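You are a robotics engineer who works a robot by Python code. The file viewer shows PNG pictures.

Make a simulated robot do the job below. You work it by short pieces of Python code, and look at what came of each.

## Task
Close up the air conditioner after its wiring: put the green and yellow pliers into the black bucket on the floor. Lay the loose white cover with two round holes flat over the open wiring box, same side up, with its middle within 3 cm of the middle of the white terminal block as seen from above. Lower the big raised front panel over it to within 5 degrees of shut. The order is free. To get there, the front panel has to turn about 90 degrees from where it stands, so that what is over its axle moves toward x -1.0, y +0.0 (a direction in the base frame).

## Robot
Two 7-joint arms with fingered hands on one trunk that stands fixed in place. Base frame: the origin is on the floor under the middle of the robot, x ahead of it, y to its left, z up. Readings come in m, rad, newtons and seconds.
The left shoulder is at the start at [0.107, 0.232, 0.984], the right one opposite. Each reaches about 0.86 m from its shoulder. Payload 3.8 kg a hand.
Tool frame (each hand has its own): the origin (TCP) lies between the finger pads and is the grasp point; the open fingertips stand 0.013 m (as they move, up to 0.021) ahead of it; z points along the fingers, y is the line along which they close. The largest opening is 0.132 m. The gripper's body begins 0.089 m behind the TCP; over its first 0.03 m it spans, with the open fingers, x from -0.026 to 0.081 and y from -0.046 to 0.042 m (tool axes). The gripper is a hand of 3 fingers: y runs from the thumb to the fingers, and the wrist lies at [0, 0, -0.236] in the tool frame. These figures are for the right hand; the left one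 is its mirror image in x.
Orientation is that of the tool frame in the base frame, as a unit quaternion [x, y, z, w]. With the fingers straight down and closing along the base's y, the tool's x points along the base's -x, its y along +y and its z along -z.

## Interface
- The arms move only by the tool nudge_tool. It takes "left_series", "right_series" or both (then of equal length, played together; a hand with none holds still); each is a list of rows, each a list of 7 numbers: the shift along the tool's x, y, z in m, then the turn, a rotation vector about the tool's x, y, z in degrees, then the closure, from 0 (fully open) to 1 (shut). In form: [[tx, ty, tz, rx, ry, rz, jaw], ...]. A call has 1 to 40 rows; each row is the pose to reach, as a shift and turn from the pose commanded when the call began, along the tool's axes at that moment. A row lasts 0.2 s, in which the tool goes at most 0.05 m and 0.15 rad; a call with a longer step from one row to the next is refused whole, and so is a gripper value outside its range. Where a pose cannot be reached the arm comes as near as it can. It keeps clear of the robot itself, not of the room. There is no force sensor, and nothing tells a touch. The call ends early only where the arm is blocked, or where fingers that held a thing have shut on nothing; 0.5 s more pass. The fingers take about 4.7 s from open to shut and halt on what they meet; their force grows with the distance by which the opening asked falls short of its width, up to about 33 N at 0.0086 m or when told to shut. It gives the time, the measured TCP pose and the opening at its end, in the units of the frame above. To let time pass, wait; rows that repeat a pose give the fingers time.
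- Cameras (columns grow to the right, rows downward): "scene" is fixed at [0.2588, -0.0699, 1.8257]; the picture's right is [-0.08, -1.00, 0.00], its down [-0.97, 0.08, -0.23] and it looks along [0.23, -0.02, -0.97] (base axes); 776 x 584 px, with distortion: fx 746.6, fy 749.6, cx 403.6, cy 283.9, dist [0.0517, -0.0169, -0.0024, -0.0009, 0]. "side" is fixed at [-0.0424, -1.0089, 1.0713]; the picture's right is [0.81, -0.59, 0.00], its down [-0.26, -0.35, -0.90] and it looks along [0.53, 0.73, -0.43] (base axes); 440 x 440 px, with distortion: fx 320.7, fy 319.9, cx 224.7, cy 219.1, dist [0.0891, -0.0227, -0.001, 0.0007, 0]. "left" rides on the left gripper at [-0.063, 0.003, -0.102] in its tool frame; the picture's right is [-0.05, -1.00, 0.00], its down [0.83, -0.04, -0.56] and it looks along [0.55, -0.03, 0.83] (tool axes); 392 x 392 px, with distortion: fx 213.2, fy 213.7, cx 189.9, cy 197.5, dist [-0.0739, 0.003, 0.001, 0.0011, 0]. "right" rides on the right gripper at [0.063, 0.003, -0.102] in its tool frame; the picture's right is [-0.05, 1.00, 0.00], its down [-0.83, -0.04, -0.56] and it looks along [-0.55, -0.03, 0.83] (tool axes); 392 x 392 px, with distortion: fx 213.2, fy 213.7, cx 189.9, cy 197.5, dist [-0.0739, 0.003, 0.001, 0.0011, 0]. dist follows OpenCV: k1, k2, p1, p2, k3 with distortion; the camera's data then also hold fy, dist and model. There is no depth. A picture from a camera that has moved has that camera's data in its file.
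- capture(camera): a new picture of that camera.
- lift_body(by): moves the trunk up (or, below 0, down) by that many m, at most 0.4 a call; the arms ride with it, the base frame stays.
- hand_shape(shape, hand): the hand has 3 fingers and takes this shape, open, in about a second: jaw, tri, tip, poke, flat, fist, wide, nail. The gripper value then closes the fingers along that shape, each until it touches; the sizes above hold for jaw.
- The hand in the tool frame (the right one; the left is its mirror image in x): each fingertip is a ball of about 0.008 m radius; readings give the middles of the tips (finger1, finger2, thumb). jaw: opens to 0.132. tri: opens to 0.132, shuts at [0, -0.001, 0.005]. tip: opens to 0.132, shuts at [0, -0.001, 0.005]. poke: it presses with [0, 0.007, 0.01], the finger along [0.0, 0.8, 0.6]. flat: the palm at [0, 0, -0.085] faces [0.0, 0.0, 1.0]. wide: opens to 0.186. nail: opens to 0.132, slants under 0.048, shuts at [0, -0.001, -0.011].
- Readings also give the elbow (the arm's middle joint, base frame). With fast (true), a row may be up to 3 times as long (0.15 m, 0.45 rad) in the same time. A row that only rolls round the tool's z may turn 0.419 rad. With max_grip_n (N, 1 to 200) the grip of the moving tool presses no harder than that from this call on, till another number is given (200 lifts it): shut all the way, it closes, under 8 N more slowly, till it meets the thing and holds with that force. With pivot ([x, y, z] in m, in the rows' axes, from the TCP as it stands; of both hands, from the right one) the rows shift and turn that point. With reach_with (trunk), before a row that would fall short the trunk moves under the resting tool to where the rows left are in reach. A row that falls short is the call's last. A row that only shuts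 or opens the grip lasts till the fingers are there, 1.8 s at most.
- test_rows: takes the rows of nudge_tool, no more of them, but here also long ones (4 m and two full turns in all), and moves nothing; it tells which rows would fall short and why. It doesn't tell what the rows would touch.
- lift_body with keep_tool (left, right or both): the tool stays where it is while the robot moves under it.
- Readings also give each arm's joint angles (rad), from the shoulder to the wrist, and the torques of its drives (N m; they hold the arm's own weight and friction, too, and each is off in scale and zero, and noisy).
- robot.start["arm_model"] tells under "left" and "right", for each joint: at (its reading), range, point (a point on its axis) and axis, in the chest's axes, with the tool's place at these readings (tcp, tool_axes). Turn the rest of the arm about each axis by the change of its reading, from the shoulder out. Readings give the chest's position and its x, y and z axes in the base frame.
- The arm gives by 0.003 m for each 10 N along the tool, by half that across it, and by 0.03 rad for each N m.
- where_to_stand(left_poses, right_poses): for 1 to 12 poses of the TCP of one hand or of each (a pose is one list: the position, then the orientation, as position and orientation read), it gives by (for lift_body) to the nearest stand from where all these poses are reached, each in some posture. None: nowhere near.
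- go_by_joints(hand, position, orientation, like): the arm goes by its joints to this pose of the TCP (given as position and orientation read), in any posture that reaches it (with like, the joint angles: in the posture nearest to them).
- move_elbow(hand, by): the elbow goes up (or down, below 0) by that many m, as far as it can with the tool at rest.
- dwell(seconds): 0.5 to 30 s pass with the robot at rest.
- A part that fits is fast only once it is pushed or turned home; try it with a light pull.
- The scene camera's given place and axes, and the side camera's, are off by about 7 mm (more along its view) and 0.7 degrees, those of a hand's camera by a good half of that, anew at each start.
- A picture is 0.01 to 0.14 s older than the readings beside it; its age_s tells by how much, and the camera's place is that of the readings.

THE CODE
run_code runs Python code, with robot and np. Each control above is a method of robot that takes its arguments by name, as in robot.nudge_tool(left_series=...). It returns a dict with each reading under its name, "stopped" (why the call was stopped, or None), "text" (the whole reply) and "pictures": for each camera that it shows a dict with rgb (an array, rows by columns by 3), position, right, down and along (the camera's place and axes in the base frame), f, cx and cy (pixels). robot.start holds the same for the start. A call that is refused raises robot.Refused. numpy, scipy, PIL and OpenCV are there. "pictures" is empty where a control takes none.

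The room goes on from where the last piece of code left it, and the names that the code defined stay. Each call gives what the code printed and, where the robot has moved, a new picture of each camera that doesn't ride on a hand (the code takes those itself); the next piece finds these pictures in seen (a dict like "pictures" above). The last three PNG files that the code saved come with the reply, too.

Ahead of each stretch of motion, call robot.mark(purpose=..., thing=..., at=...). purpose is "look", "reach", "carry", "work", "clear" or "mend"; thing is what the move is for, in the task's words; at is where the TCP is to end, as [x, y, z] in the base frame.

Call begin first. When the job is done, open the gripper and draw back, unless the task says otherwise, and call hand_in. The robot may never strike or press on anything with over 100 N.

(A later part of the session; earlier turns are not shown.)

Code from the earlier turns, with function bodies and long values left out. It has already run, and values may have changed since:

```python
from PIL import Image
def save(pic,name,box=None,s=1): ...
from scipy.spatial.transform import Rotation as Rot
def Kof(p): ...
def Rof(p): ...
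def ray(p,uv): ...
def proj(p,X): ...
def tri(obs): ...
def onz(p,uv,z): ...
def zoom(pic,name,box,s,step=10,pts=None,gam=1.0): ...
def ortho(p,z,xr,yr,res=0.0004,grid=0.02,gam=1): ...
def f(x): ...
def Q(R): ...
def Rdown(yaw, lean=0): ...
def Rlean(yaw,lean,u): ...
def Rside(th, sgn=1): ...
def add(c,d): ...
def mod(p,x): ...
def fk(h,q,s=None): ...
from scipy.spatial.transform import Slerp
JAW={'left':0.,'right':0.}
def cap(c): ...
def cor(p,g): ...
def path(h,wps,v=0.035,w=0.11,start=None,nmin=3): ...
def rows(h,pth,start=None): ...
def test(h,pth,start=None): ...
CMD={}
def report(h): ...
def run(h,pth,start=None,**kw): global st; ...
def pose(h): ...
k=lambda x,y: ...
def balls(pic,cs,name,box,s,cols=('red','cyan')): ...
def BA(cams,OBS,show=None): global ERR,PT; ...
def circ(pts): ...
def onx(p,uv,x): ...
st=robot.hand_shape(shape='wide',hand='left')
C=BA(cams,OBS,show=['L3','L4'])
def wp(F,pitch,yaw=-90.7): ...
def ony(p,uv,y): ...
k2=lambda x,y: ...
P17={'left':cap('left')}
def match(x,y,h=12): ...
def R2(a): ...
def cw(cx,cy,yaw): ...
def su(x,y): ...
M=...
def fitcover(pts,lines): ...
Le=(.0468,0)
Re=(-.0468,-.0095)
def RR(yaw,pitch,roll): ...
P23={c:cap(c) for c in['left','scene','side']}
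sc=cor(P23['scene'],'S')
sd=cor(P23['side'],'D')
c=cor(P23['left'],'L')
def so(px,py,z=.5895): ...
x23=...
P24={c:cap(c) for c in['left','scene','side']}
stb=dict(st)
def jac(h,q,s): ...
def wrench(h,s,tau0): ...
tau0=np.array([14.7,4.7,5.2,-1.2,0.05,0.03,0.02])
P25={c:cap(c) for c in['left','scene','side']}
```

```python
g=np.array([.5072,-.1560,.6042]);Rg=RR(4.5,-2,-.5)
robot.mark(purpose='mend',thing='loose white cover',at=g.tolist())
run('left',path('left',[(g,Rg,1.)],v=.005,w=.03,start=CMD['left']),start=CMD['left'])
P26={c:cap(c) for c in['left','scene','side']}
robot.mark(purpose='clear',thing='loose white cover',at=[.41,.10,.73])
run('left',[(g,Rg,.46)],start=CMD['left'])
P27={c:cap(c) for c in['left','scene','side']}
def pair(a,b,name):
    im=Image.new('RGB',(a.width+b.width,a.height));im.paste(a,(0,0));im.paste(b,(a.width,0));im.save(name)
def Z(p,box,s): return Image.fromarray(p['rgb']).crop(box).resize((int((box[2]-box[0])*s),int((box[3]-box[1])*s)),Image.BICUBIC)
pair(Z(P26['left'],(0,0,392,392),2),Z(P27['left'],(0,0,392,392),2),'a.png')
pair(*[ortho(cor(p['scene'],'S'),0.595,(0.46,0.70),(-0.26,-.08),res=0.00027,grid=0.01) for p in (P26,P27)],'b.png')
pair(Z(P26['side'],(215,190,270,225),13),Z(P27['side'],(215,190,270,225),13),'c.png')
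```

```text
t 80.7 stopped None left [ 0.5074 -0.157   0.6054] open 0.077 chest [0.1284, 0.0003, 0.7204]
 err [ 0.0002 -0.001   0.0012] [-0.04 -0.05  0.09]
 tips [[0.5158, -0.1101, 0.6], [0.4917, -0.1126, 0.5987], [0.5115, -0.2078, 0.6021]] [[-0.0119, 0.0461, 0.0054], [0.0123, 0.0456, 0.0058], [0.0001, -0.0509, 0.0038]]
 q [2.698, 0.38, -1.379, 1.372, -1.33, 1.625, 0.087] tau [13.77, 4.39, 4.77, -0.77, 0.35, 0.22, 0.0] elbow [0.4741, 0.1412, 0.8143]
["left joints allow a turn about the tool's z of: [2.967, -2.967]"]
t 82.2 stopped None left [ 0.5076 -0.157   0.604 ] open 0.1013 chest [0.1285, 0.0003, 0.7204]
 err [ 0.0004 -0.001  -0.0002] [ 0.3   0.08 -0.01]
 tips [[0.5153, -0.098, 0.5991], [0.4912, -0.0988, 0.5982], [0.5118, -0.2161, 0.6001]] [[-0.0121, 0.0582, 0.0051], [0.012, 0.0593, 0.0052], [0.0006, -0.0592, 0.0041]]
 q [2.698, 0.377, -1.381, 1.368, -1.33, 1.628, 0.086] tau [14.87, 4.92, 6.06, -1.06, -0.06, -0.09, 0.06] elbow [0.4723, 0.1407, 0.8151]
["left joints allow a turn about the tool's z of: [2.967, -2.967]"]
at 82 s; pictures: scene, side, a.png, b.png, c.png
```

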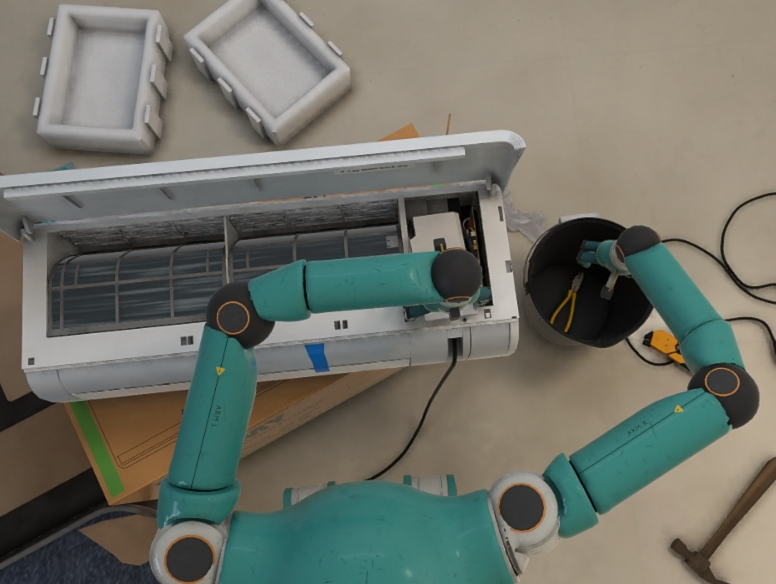

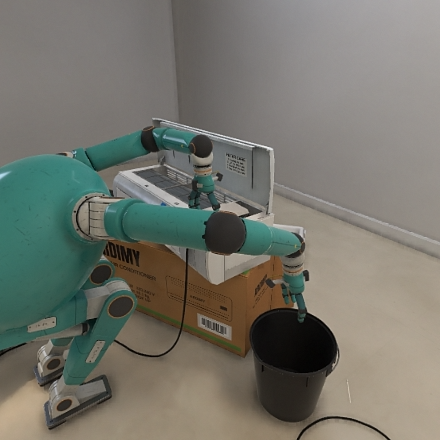

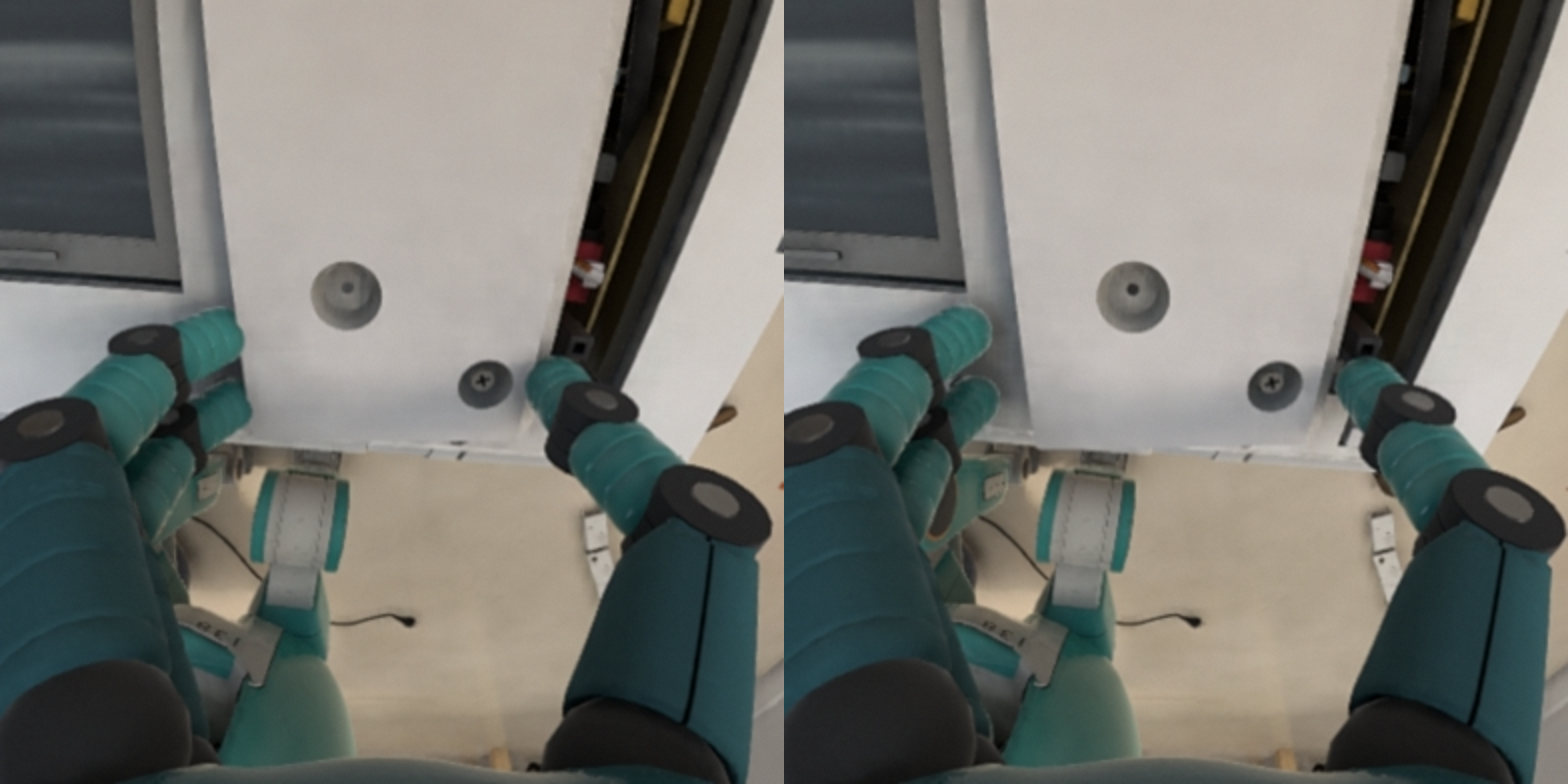

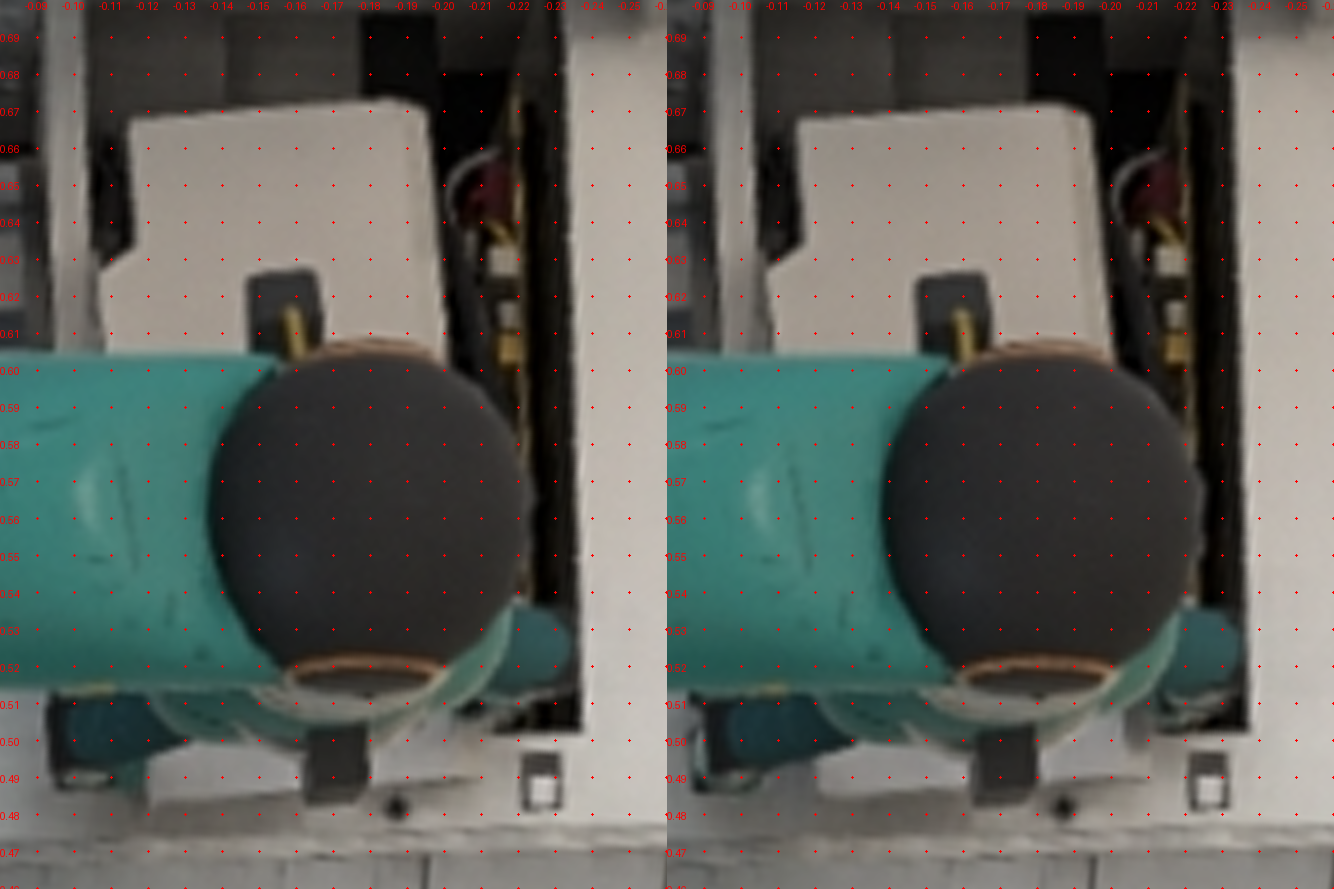

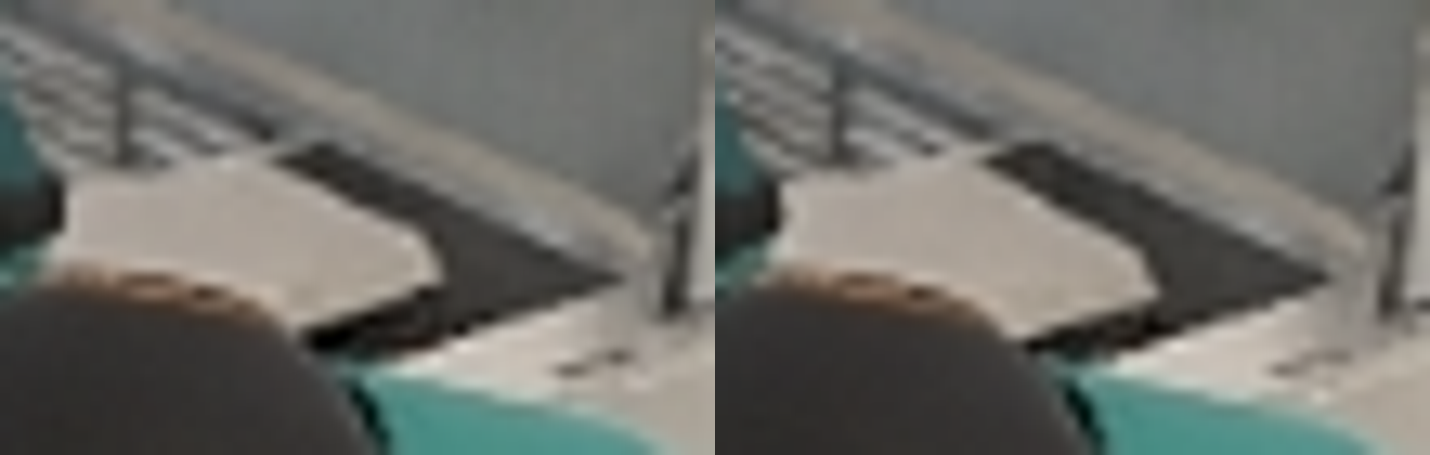

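```python
sc=cor(P27['scene'],'S');sd=cor(P27['side'],'D');c=cor(P27['left'],'L')
so2=lambda px,py: tuple(proj(sc,[.70-py*.00027,-.08-(px-667)*.00027,.595])[0])
kk=lambda x,y:((x-784+.5)/2-.5,(y+.5)/2-.5)
x27=fitcover([(c,'h1',kk(1274.5,386.5),.6),(c,'h2',kk(1133.5,297),.6),(c,'nl',kk(1034,448),1),(sc,'fl',so2(796,120),.4),(sc,'fr',so2(1062,101),.5),(sc,'frb',so2(1092,113),.5),(sc,'nl',so2(818,798),.5),(sc,'notch2',so2(804,244),.5),(sd,'frb',(215+(1160-715)/13-.5,190+296/13-.5),.6)],
 [(c,Le,kk(984,0)),(c,Le,kk(1020,330)),(c,Re,kk(1414,0)),(c,Re,kk(1346,320))])
UY=Rot.from_euler('z',1.25,degrees=True).as_matrix()
def Rs_(th,yaw=0): return Rot.from_euler('z',yaw,degrees=True).as_matrix()@UY@Rside(th)
pth=[(np.array([.60,-.47,.5]),Slerp([0,1],Rot.from_matrix([pose('right')[1],Rs_(88,-15)]))(.5).as_matrix(),.3),(np.array([.62,-.38,.60]),Rs_(88,-15),.3),(np.array([.69,-.32,.79]),Rs_(88,-8),.3)]
for t in [88,70,50,30,15,6]:
    pth.append((np.array([.705-.19*np.cos(np.radians(t)),-.253,.605+.19*np.sin(np.radians(t))]),Rs_(t),.3))
pth.append((pth[-1][0]+[0,-.08,0],Rs_(6),.3))
test('right',pth)
```

```text
top middle [ 0.5783 -0.1581  0.5992] rot deg [4.57 2.71 5.13] off [-0.0011  0.001 ] rms 0.7
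{'nl': [0.4831, -0.1202, 0.607], 'nr': [0.4905, -0.2037, 0.6002], 'fl': [0.6664, -0.1146, 0.5981], 'fr': [0.6727, -0.1867, 0.5922], 'frb': [0.6731, -0.1955, 0.582]}
every row is in reach
right fingertips at the last pose, as now bent (base frame): [[0.509, -0.331, 0.666], [0.533, -0.332, 0.664], [0.512, -0.333, 0.583]]
at 83 s; pictures: scene, side
```

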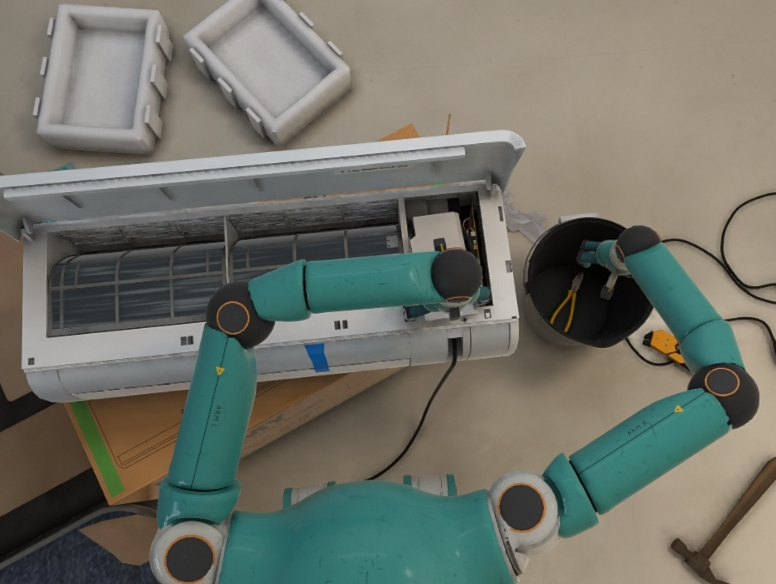

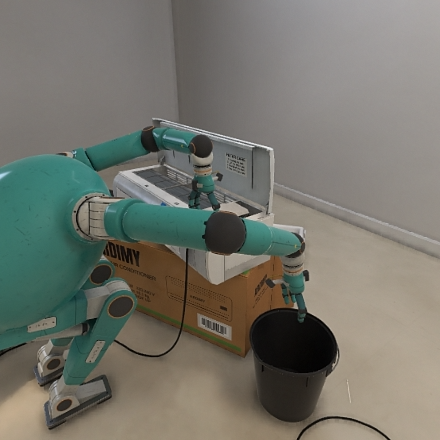

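```python
g,Rg=CMD['left']
run('left',path('left',[(g+[-.005,.004,.05],Rg,.44)],v=.025,start=CMD['left']),start=CMD['left'])
robot.mark(purpose='reach',thing='big raised front panel',at=[.70,-.253,.795])
st=robot.hand_shape(shape='jaw',hand='right');JAW['right']=0.
Rm=Slerp([0,1],Rot.from_matrix([pose('right')[1],Rs_(88,-15)]))(.5).as_matrix()
run('right',path('right',[([.605,-.46,.5],Rm,.1),([.625,-.38,.60],Rs_(88,-15),.2)],v=.04,w=.125))
P28={c:cap(c) for c in['right','scene','side']}
zoom(P28['right'],'a.png',(0,0,392,392),2.7,step=20)
```

```text
t 84.0 stopped None left [ 0.5026 -0.1524  0.6554] open 0.1031 chest [0.1285, 0.0003, 0.7204]
 err [ 0.0004 -0.0004  0.0012] [ 0.19  0.08 -0.02]
 tips [[0.5109, -0.0933, 0.6495], [0.4862, -0.0942, 0.6495], [0.5073, -0.2129, 0.6517]] [[-0.0127, 0.0583, 0.006], [0.012, 0.0593, 0.0052], [0.0002, -0.0607, 0.004]]
 q [2.77, 0.389, -1.33, 1.326, -1.274, 1.707, 0.066] tau [15.22, 4.17, 6.06, -1.47, 0.07, 0.13, -0.08] elbow [0.4656, 0.1396, 0.8403]
["left joints allow a turn about the tool's z of: [2.967, -2.967]"]
t 89.2 stopped None right [ 0.6239 -0.3806  0.5998] open 0.1034 chest [0.1285, 0.0003, 0.7206]
 err [-0.0011 -0.0006 -0.0002] [0.01 0.04 0.2 ]
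 tips [[0.6828, -0.39, 0.614], [0.6839, -0.3904, 0.5902], [0.5654, -0.3624, 0.5975]] [[0.0122, 0.0599, 0.0047], [-0.0117, 0.0603, 0.0045], [-0.0002, -0.0612, 0.004]]
 q [1.014, 1.395, -0.058, 1.103, 2.855, -1.51, -0.065] tau [7.92, 14.78, 5.46, 0.72, 1.11, -0.07, -0.22] elbow [0.2816, -0.5264, 0.6153]
["right joints allow a turn about the tool's z of: [2.967, -3.316]"]
at 89 s; pictures: scene, side, a.png
```

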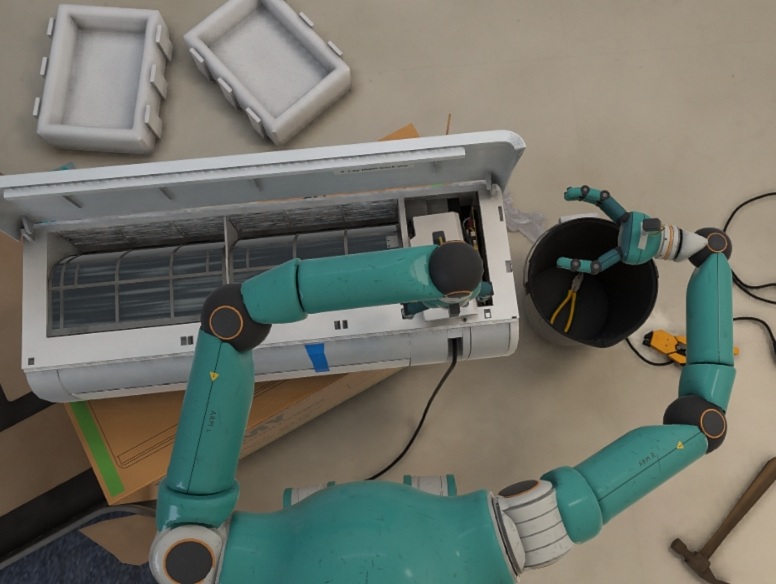

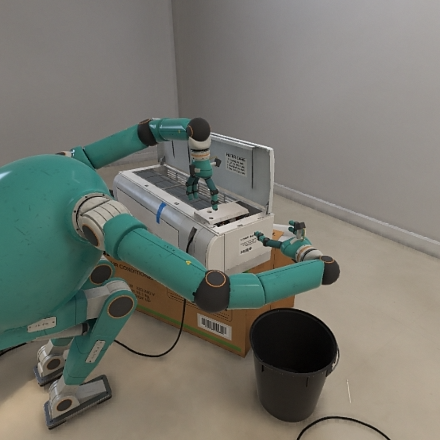

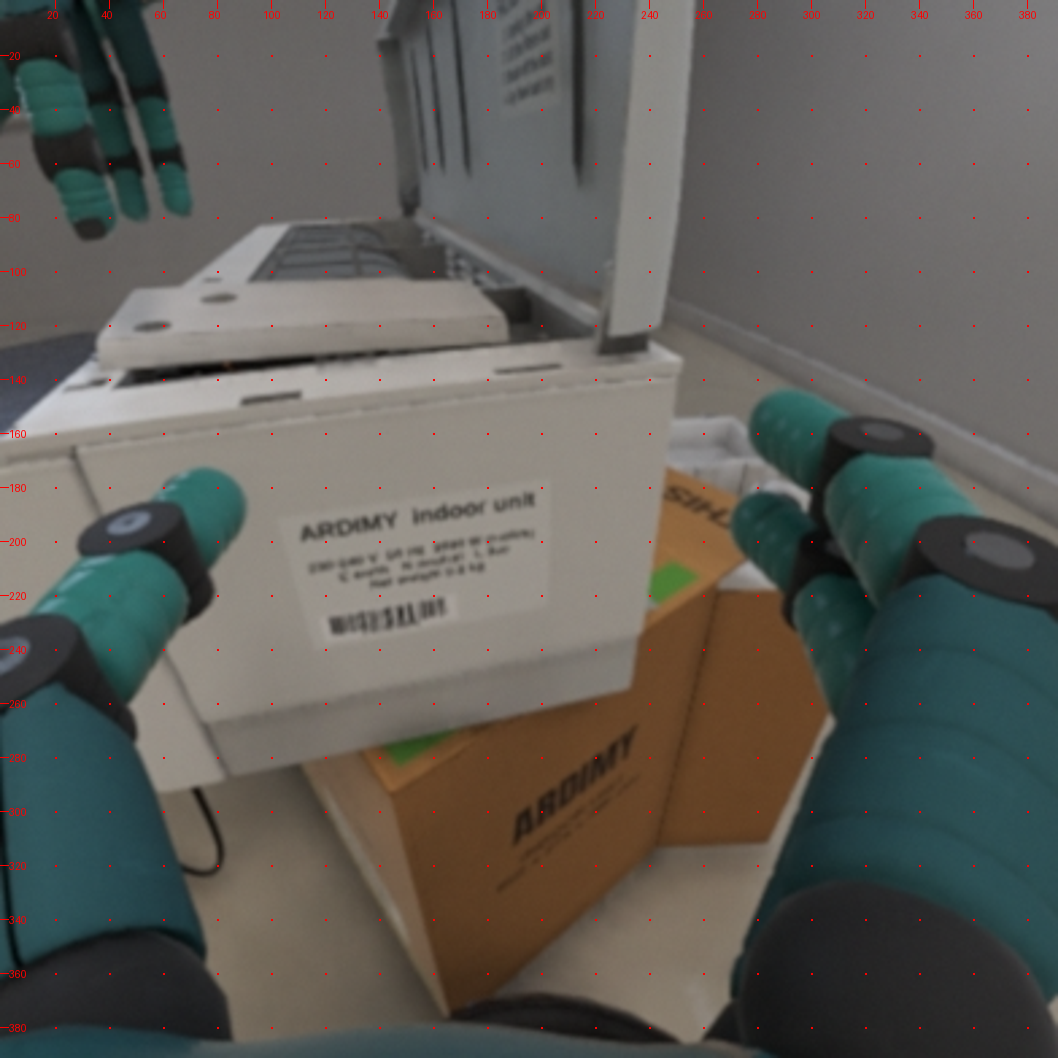

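```python
r_=cor(P28['right'],'R')
pts=Rot.from_rotvec(x27[3:6]).apply(list(M.values())+[(-.0916,-.0468,-.0095)])+x27[:3]
zoom(r_,'a.png',(15,85,205,160),8,pts=np.vstack([pts,[[.5037,-.2383,.5895],[.568,-.272,.5895],[.488,-.2275,.5895]]]),gam=.8)
zoom(r_,'b.png',(195,70,275,150),11,step=5,gam=.8)
zoom(P28['side'],'c.png',(180,185,280,245),12,step=5,gam=1.5)
```

```text
at 89 s; pictures: a.png, b.png, c.png
```

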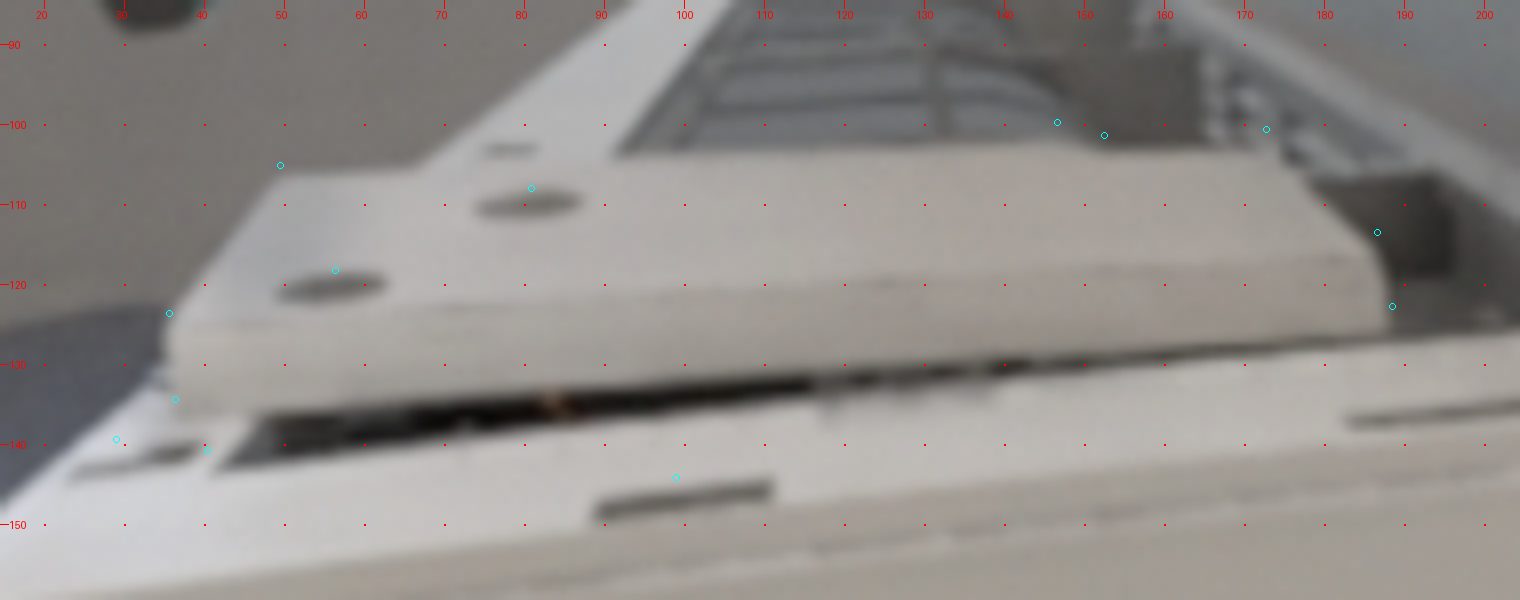

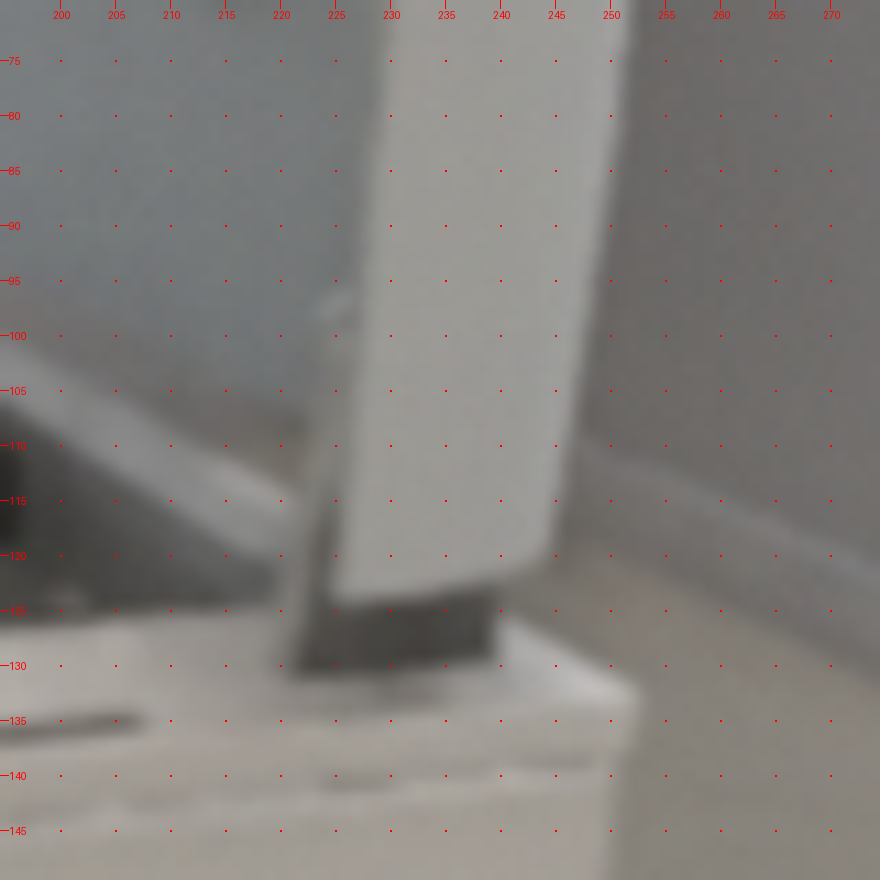

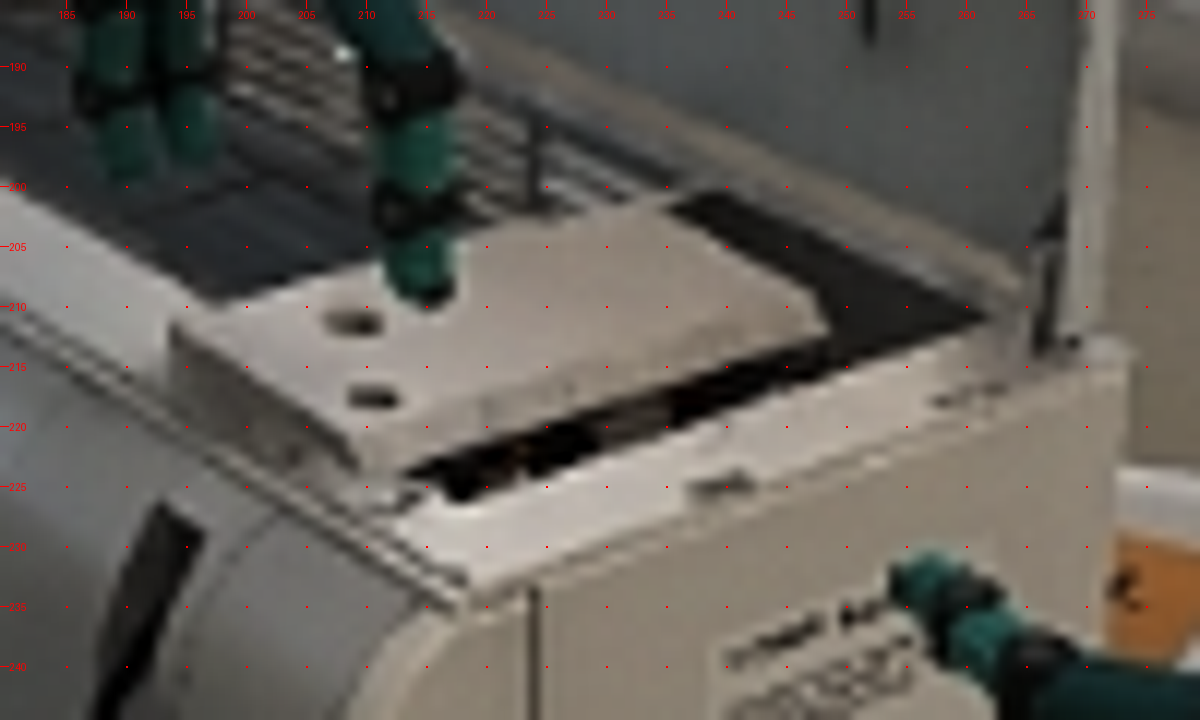

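```python
for n,uv,y in [('br near',(221,131),-.257),('br far',(239.5,129.5),-.257),('br top',(225,96),-.255),('fl bot',(224.5,124),-.274),('fl up',(236,2),-.274),('out bot',(244,121),-.26),('out up',(257,2),-.26),('unit corner',(252.5,133),-.274)]: print(n,ony(r_,uv,y).round(4))
print('lug',tri([(C['R2'],(79.5,320)),(C['R1'],(157.3,246))]),'arm',tri([(C['R2'],(84.5,315)),(C['R1'],(163.5,243))]))
pl=path('left',[([.47,-.08,.70],Rdown(0),.44),([.41,.10,.73],Rdown(0),.44)],v=.032)
pr=path('right',[([.69,-.33,.785],Rs_(87,-8),.4)],v=.025)
n=max(len(pl),len(pr));pl+=[pl[-1]]*(n-len(pl));pr+=[pr[-1]]*(n-len(pr))
rl,rr=rows('left',pl),rows('right',pr)
t=robot.test_rows(left_series=rl,right_series=rr)['text'];print(t)
if t.startswith('every'):
    robot.mark(purpose='reach',thing='big raised front panel',at=[.70,-.253,.795])
    st=robot.nudge_tool(left_series=rl,right_series=rr)
    for h,p_ in(('left',pl),('right',pr)): JAW[h]=p_[-1][2];CMD[h]=(np.array(p_[-1][0]),p_[-1][1]);report(h)
    P29={c:cap(c) for c in['right','scene','side']}
    zoom(P29['right'],'a.png',(0,0,392,392),2.7,step=20)
    ortho(cor(P29['scene'],'S'),0.598,(0.45,0.72),(-0.3,-.03),res=0.00027,grid=0.01).save('b.png')
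```

```text
br near [ 0.6955 -0.257   0.5864]
br far [ 0.7179 -0.257   0.5865]
br top [ 0.6984 -0.255   0.6225]
fl bot [ 0.692  -0.274   0.5987]
fl up [ 0.6954 -0.274   0.6982]
out bot [ 0.7208 -0.26    0.5966]
out up [ 0.7215 -0.26    0.7024]
unit corner [ 0.7252 -0.274   0.5869]
lug (array([ 0.6965, -0.2401,  0.6245]), [[0.1, 0.2], [-0.0, -0.1]]) arm (array([ 0.6945, -0.2309,  0.6207]), [[0.0, 0.1], [0.0, -0.1]])
every row is in reach
left fingertips at the last pose, as now bent (base frame): [[0.422, 0.159, 0.723], [0.398, 0.159, 0.724], [0.41, 0.039, 0.725]]
right fingertips at the last pose, as now bent (base frame): [[0.75, -0.332, 0.8], [0.752, -0.332, 0.776], [0.63, -0.318, 0.781]]
t 91.8 stopped None left [0.412  0.101  0.7293] open 0.1031 chest [0.1285, 0.0003, 0.7206]
 err [ 0.002   0.001  -0.0007] [-0.23  0.11 -0.11]
 tips [[0.4248, 0.1592, 0.723], [0.4001, 0.1603, 0.7239], [0.4117, 0.0403, 0.7255]] [[-0.0127, 0.0583, 0.006], [0.012, 0.0593, 0.0052], [0.0002, -0.0607, 0.004]]
 q [2.761, 1.147, -1.054, 2.098, -0.899, 1.868, 0.143] tau [10.16, 0.07, 4.64, -3.11, 0.08, 0.07, -0.08] elbow [0.4267, 0.3808, 0.8594]
t 91.8 stopped None right [ 0.6906 -0.3289  0.7848] open 0.0778 chest [0.1285, 0.0003, 0.7206]
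 err [ 0.0006  0.0011 -0.0002] [-0.06 -0.21 -0.13]
 tips [[0.7367, -0.3302, 0.7999], [0.7387, -0.3296, 0.7747], [0.6436, -0.3191, 0.7819]] [[0.0125, 0.0467, 0.0042], [-0.0128, 0.0472, 0.0051], [-0.0002, -0.0479, 0.0041]]
 q [1.817, 1.232, -0.047, 0.799, 2.395, -1.744, 0.401] tau [12.11, 9.61, 3.51, 3.36, 0.99, 0.54, -0.2] elbow [0.4046, -0.462, 0.675]
at 92 s; pictures: scene, side, a.png, b.png
```

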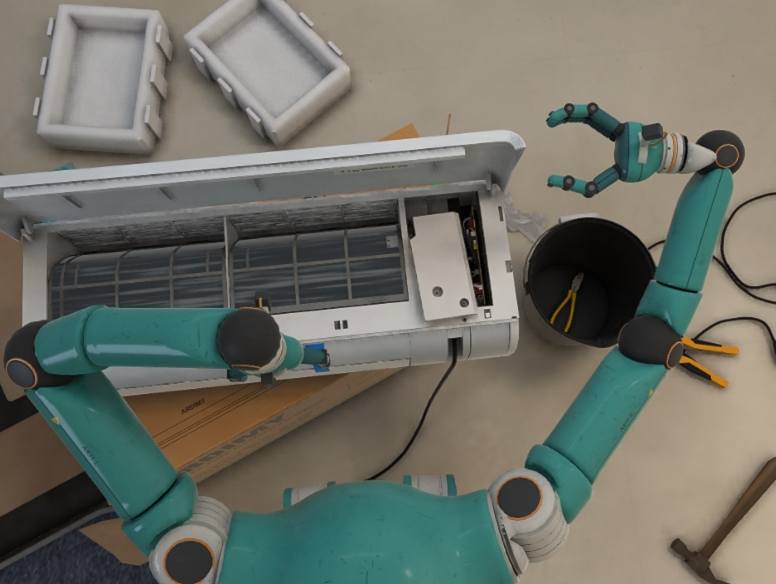

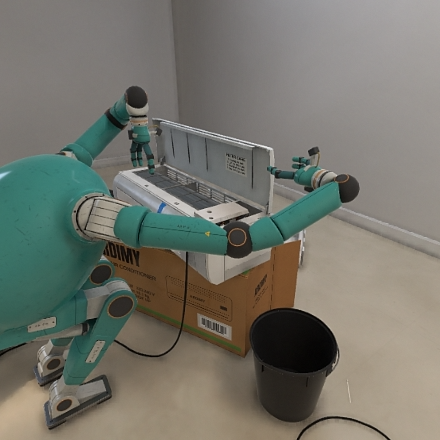

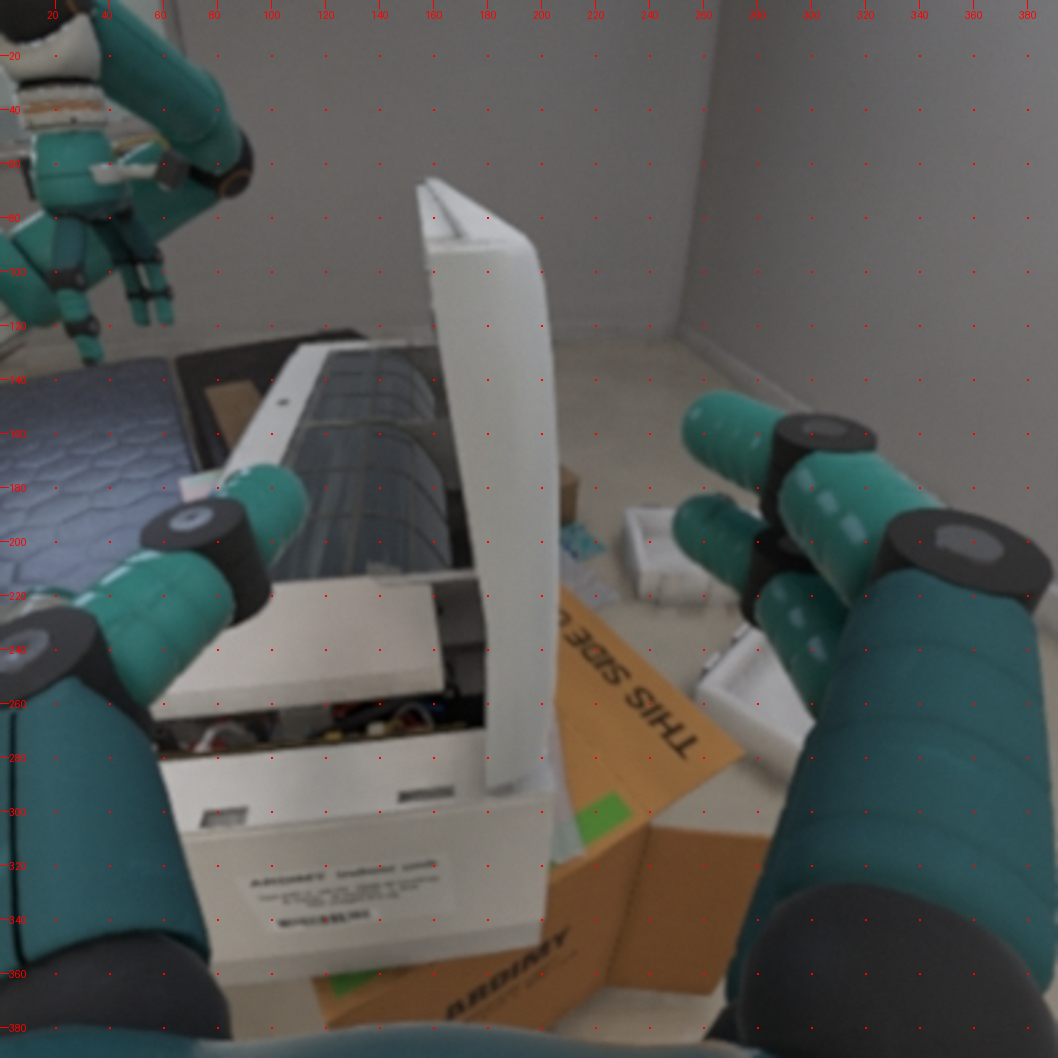

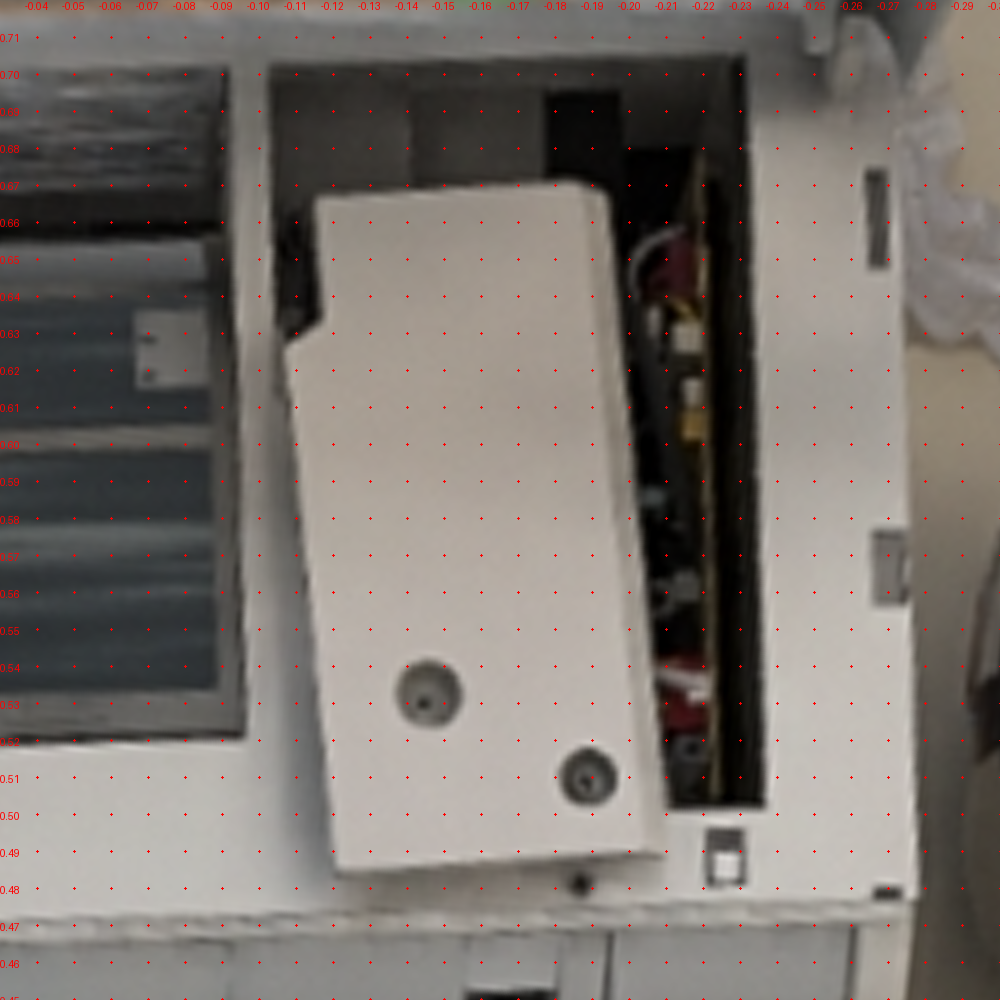

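```python
r2=cor(P29['right'],'R');sc=cor(P29['scene'],'S')
print('corner',tri([(r2,k(428,252)),(sc,(525.8,148))]),'flange bottom',tri([(r2,k(486,787)),(r_,(224.5,124))]),'unit corner',tri([(r2,k(551,792)),(r_,(252.5,133))]),'latch',tri([(r2,k(224,817)),(r_,(100,147))]))
for uv in[(428,252),(441,330),(452,400),(466,490),(477,570),(483,650),(486,787)]: print('flange',ony(r2,k(*uv),-.274).round(4))
for uv in[(535,250),(549,320),(556,400),(559,490),(558,600),(552,750)]: print('outer',ony(r2,k(*uv),-.25).round(4))
print('rib',ony(r2,k(424,238),-.189).round(4),ony(r2,k(458,237),-.189).round(4))
zoom(P29['scene'],'a.png',(450,115,540,215),9,step=5)
```

```text
corner (array([ 0.682 , -0.2763,  0.8232]), [[0.1, -0.0], [0.0, 0.0]]) flange bottom (array([ 0.6918, -0.2748,  0.5988]), [[-0.1, -0.1], [0.1, 0.0]]) unit corner (array([ 0.7239, -0.2746,  0.5875]), [[0.6, 0.3], [-0.8, -0.2]]) latch (array([ 0.5679, -0.2703,  0.5861]), [[-0.0, -0.0], [0.0, 0.0]])
flange [ 0.6819 -0.274   0.8229]
flange [ 0.6841 -0.274   0.8037]
flange [ 0.6861 -0.274   0.7843]
flange [ 0.689  -0.274   0.7553]
flange [ 0.6915 -0.274   0.7243]
flange [ 0.6927 -0.274   0.6866]
flange [ 0.692  -0.274   0.5974]
outer [ 0.7125 -0.25    0.82  ]
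outer [ 0.7174 -0.25    0.8   ]
outer [ 0.7208 -0.25    0.774 ]
outer [ 0.7235 -0.25    0.7398]
outer [ 0.7259 -0.25    0.6876]
outer [ 0.7281 -0.25    0.5864]
rib [ 0.6799 -0.189   0.8172] [ 0.6927 -0.189   0.8173]
at 92 s; pictures: a.png
```

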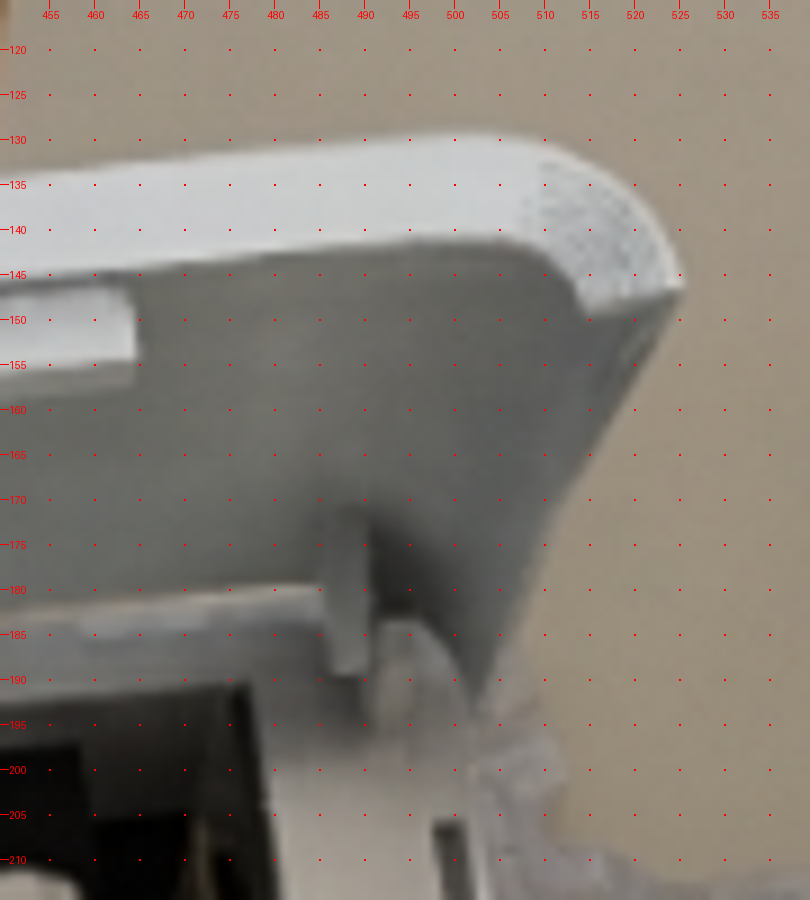

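```python
H=np.array([.704,-.256,.618]);rad=.167
def arc(th,dy=0,j=.68,dr=0):
    t=np.radians(th);return (H+UY@np.array([-(rad+dr)*np.cos(t),dy,(rad+dr)*np.sin(t)]),Rs_(th-6.5),j)
robot.mark(purpose='reach',thing='big raised front panel',at=arc(89.7)[0].tolist())
run('right',path('right',[arc(89.7,-.045,.48),arc(89.7,0,.56)],v=.016)+[arc(89.7)])
tauR=np.array(st['right_joint torques'])
zoom(cap('right'),'a.png',(0,0,392,392),2,step=20)
robot.mark(purpose='work',thing='big raised front panel',at=arc(5)[0].tolist())
run('right',[arc(t) for t in[88.5,86.5,83.5,80.5,79]],start=CMD['right'])
print(wrench('right',st,tauR).round(1))
zoom(cap('right'),'b.png',(0,0,392,392),2,step=20)
```

```text
t 94.7 stopped None right [ 0.7044 -0.2568  0.7858] open 0.043 chest [0.1284, 0.0003, 0.7207]
 err [ 0.0013 -0.0008  0.0008] [ 0.11  0.1  -0.27]
 tips [[0.7324, -0.2497, 0.8005], [0.7359, -0.2513, 0.7778], [0.6742, -0.2531, 0.782]] [[0.0113, 0.0296, 0.0066], [-0.0116, 0.0304, 0.0049], [-0.0003, -0.0304, 0.0042]]
 q [1.941, 1.084, -0.101, 0.768, 2.328, -1.775, 0.346] tau [14.57, 8.22, 2.92, 3.2, 0.94, 0.47, -0.17] elbow [0.4382, -0.4163, 0.676]
["right joints allow a turn about the tool's z of: [2.793, -3.491]"]
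t 96.2 stopped None right [ 0.6734 -0.2569  0.7817] open 0.0425 chest [0.1284, 0.0004, 0.7207]
 err [ 0.0013 -0.0002 -0.0002] [ 0.36  0.08 -0.21]
 tips [[0.6966, -0.2518, 0.8019], [0.7037, -0.2517, 0.7786], [0.6444, -0.2532, 0.7723]] [[0.0123, 0.0283, 0.0048], [-0.0121, 0.0281, 0.0046], [-0.0003, -0.0304, 0.0042]]
 q [1.763, 1.134, -0.016, 1.012, 2.405, -1.682, 0.237] tau [13.37, 9.09, 3.26, 2.63, 0.87, 0.07, -0.21] elbow [0.4135, -0.4426, 0.6451]
["right joints allow a turn about the tool's z of: [2.967, -3.316]"]
[ 3.   2.9  2.3 -0.3  0.   0.4]
at 96 s; pictures: scene, side, a.png, b.png
```

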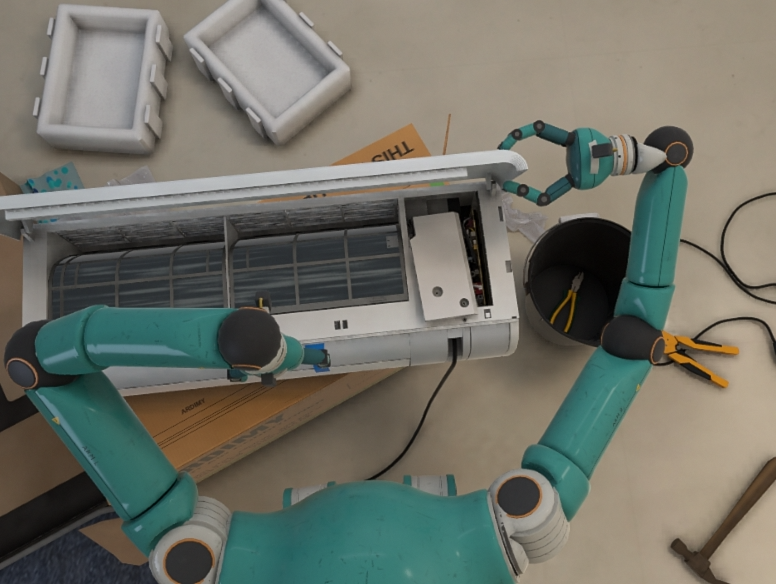

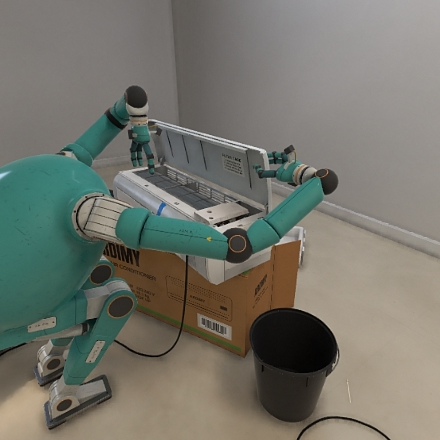

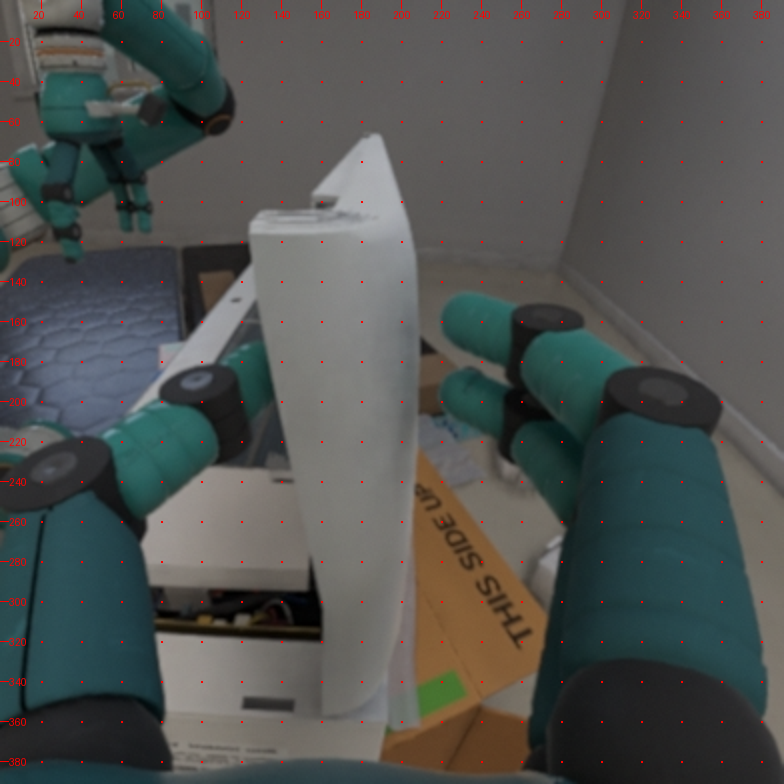

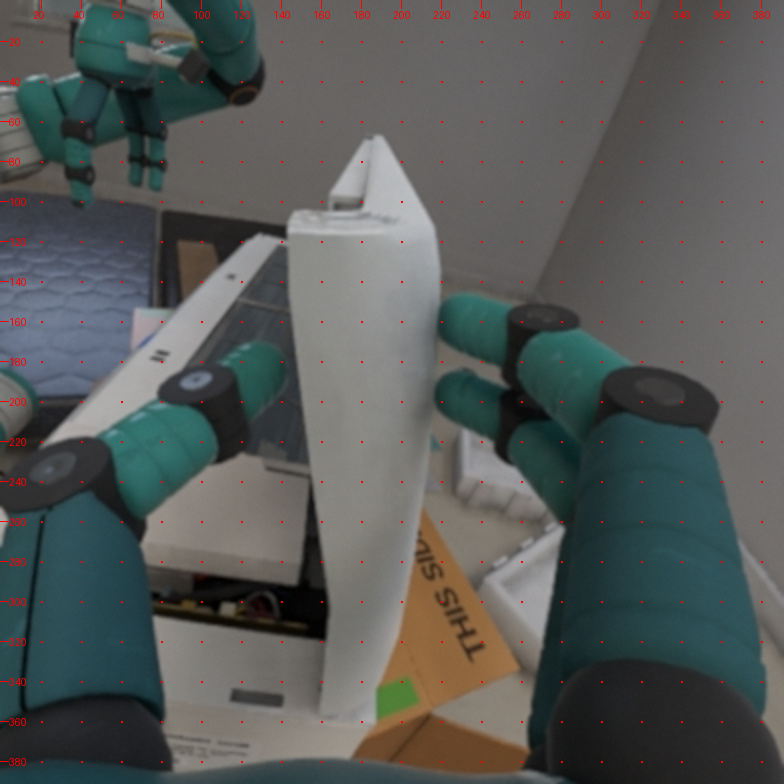

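```python
ths=[77,73.5,69,64,59,54,49,44,39,34,29.5,25.5,22.5,21]
run('right',[arc(t) for t in ths],start=CMD['right'])
P30={c:cap(c) for c in['right','scene','side']}
zoom(P30['right'],'a.png',(0,0,392,392),2.7,step=20)
```

```text
t 99.3 stopped None right [ 0.5479 -0.2593  0.6778] open 0.0421 chest [0.1291, -0.0006, 0.7227]
 err [-0.0002  0.0001 -0.    ] [ 0.12  0.13 -0.28]
 tips [[0.5435, -0.2545, 0.7091], [0.5664, -0.2533, 0.7022], [0.5404, -0.2552, 0.6483]] [[0.0121, 0.0292, 0.0049], [-0.0118, 0.0283, 0.0057], [-0.0003, -0.0304, 0.0042]]
 q [1.131, 0.922, 0.518, 1.641, 2.313, -1.655, -0.632] tau [9.53, 11.95, 3.97, 2.68, 1.02, 0.99, -0.17] elbow [0.3083, -0.4543, 0.5071]
["right joints allow a turn about the tool's z of: [4.014, -2.618]"]
at 99 s; pictures: scene, side, a.png
```

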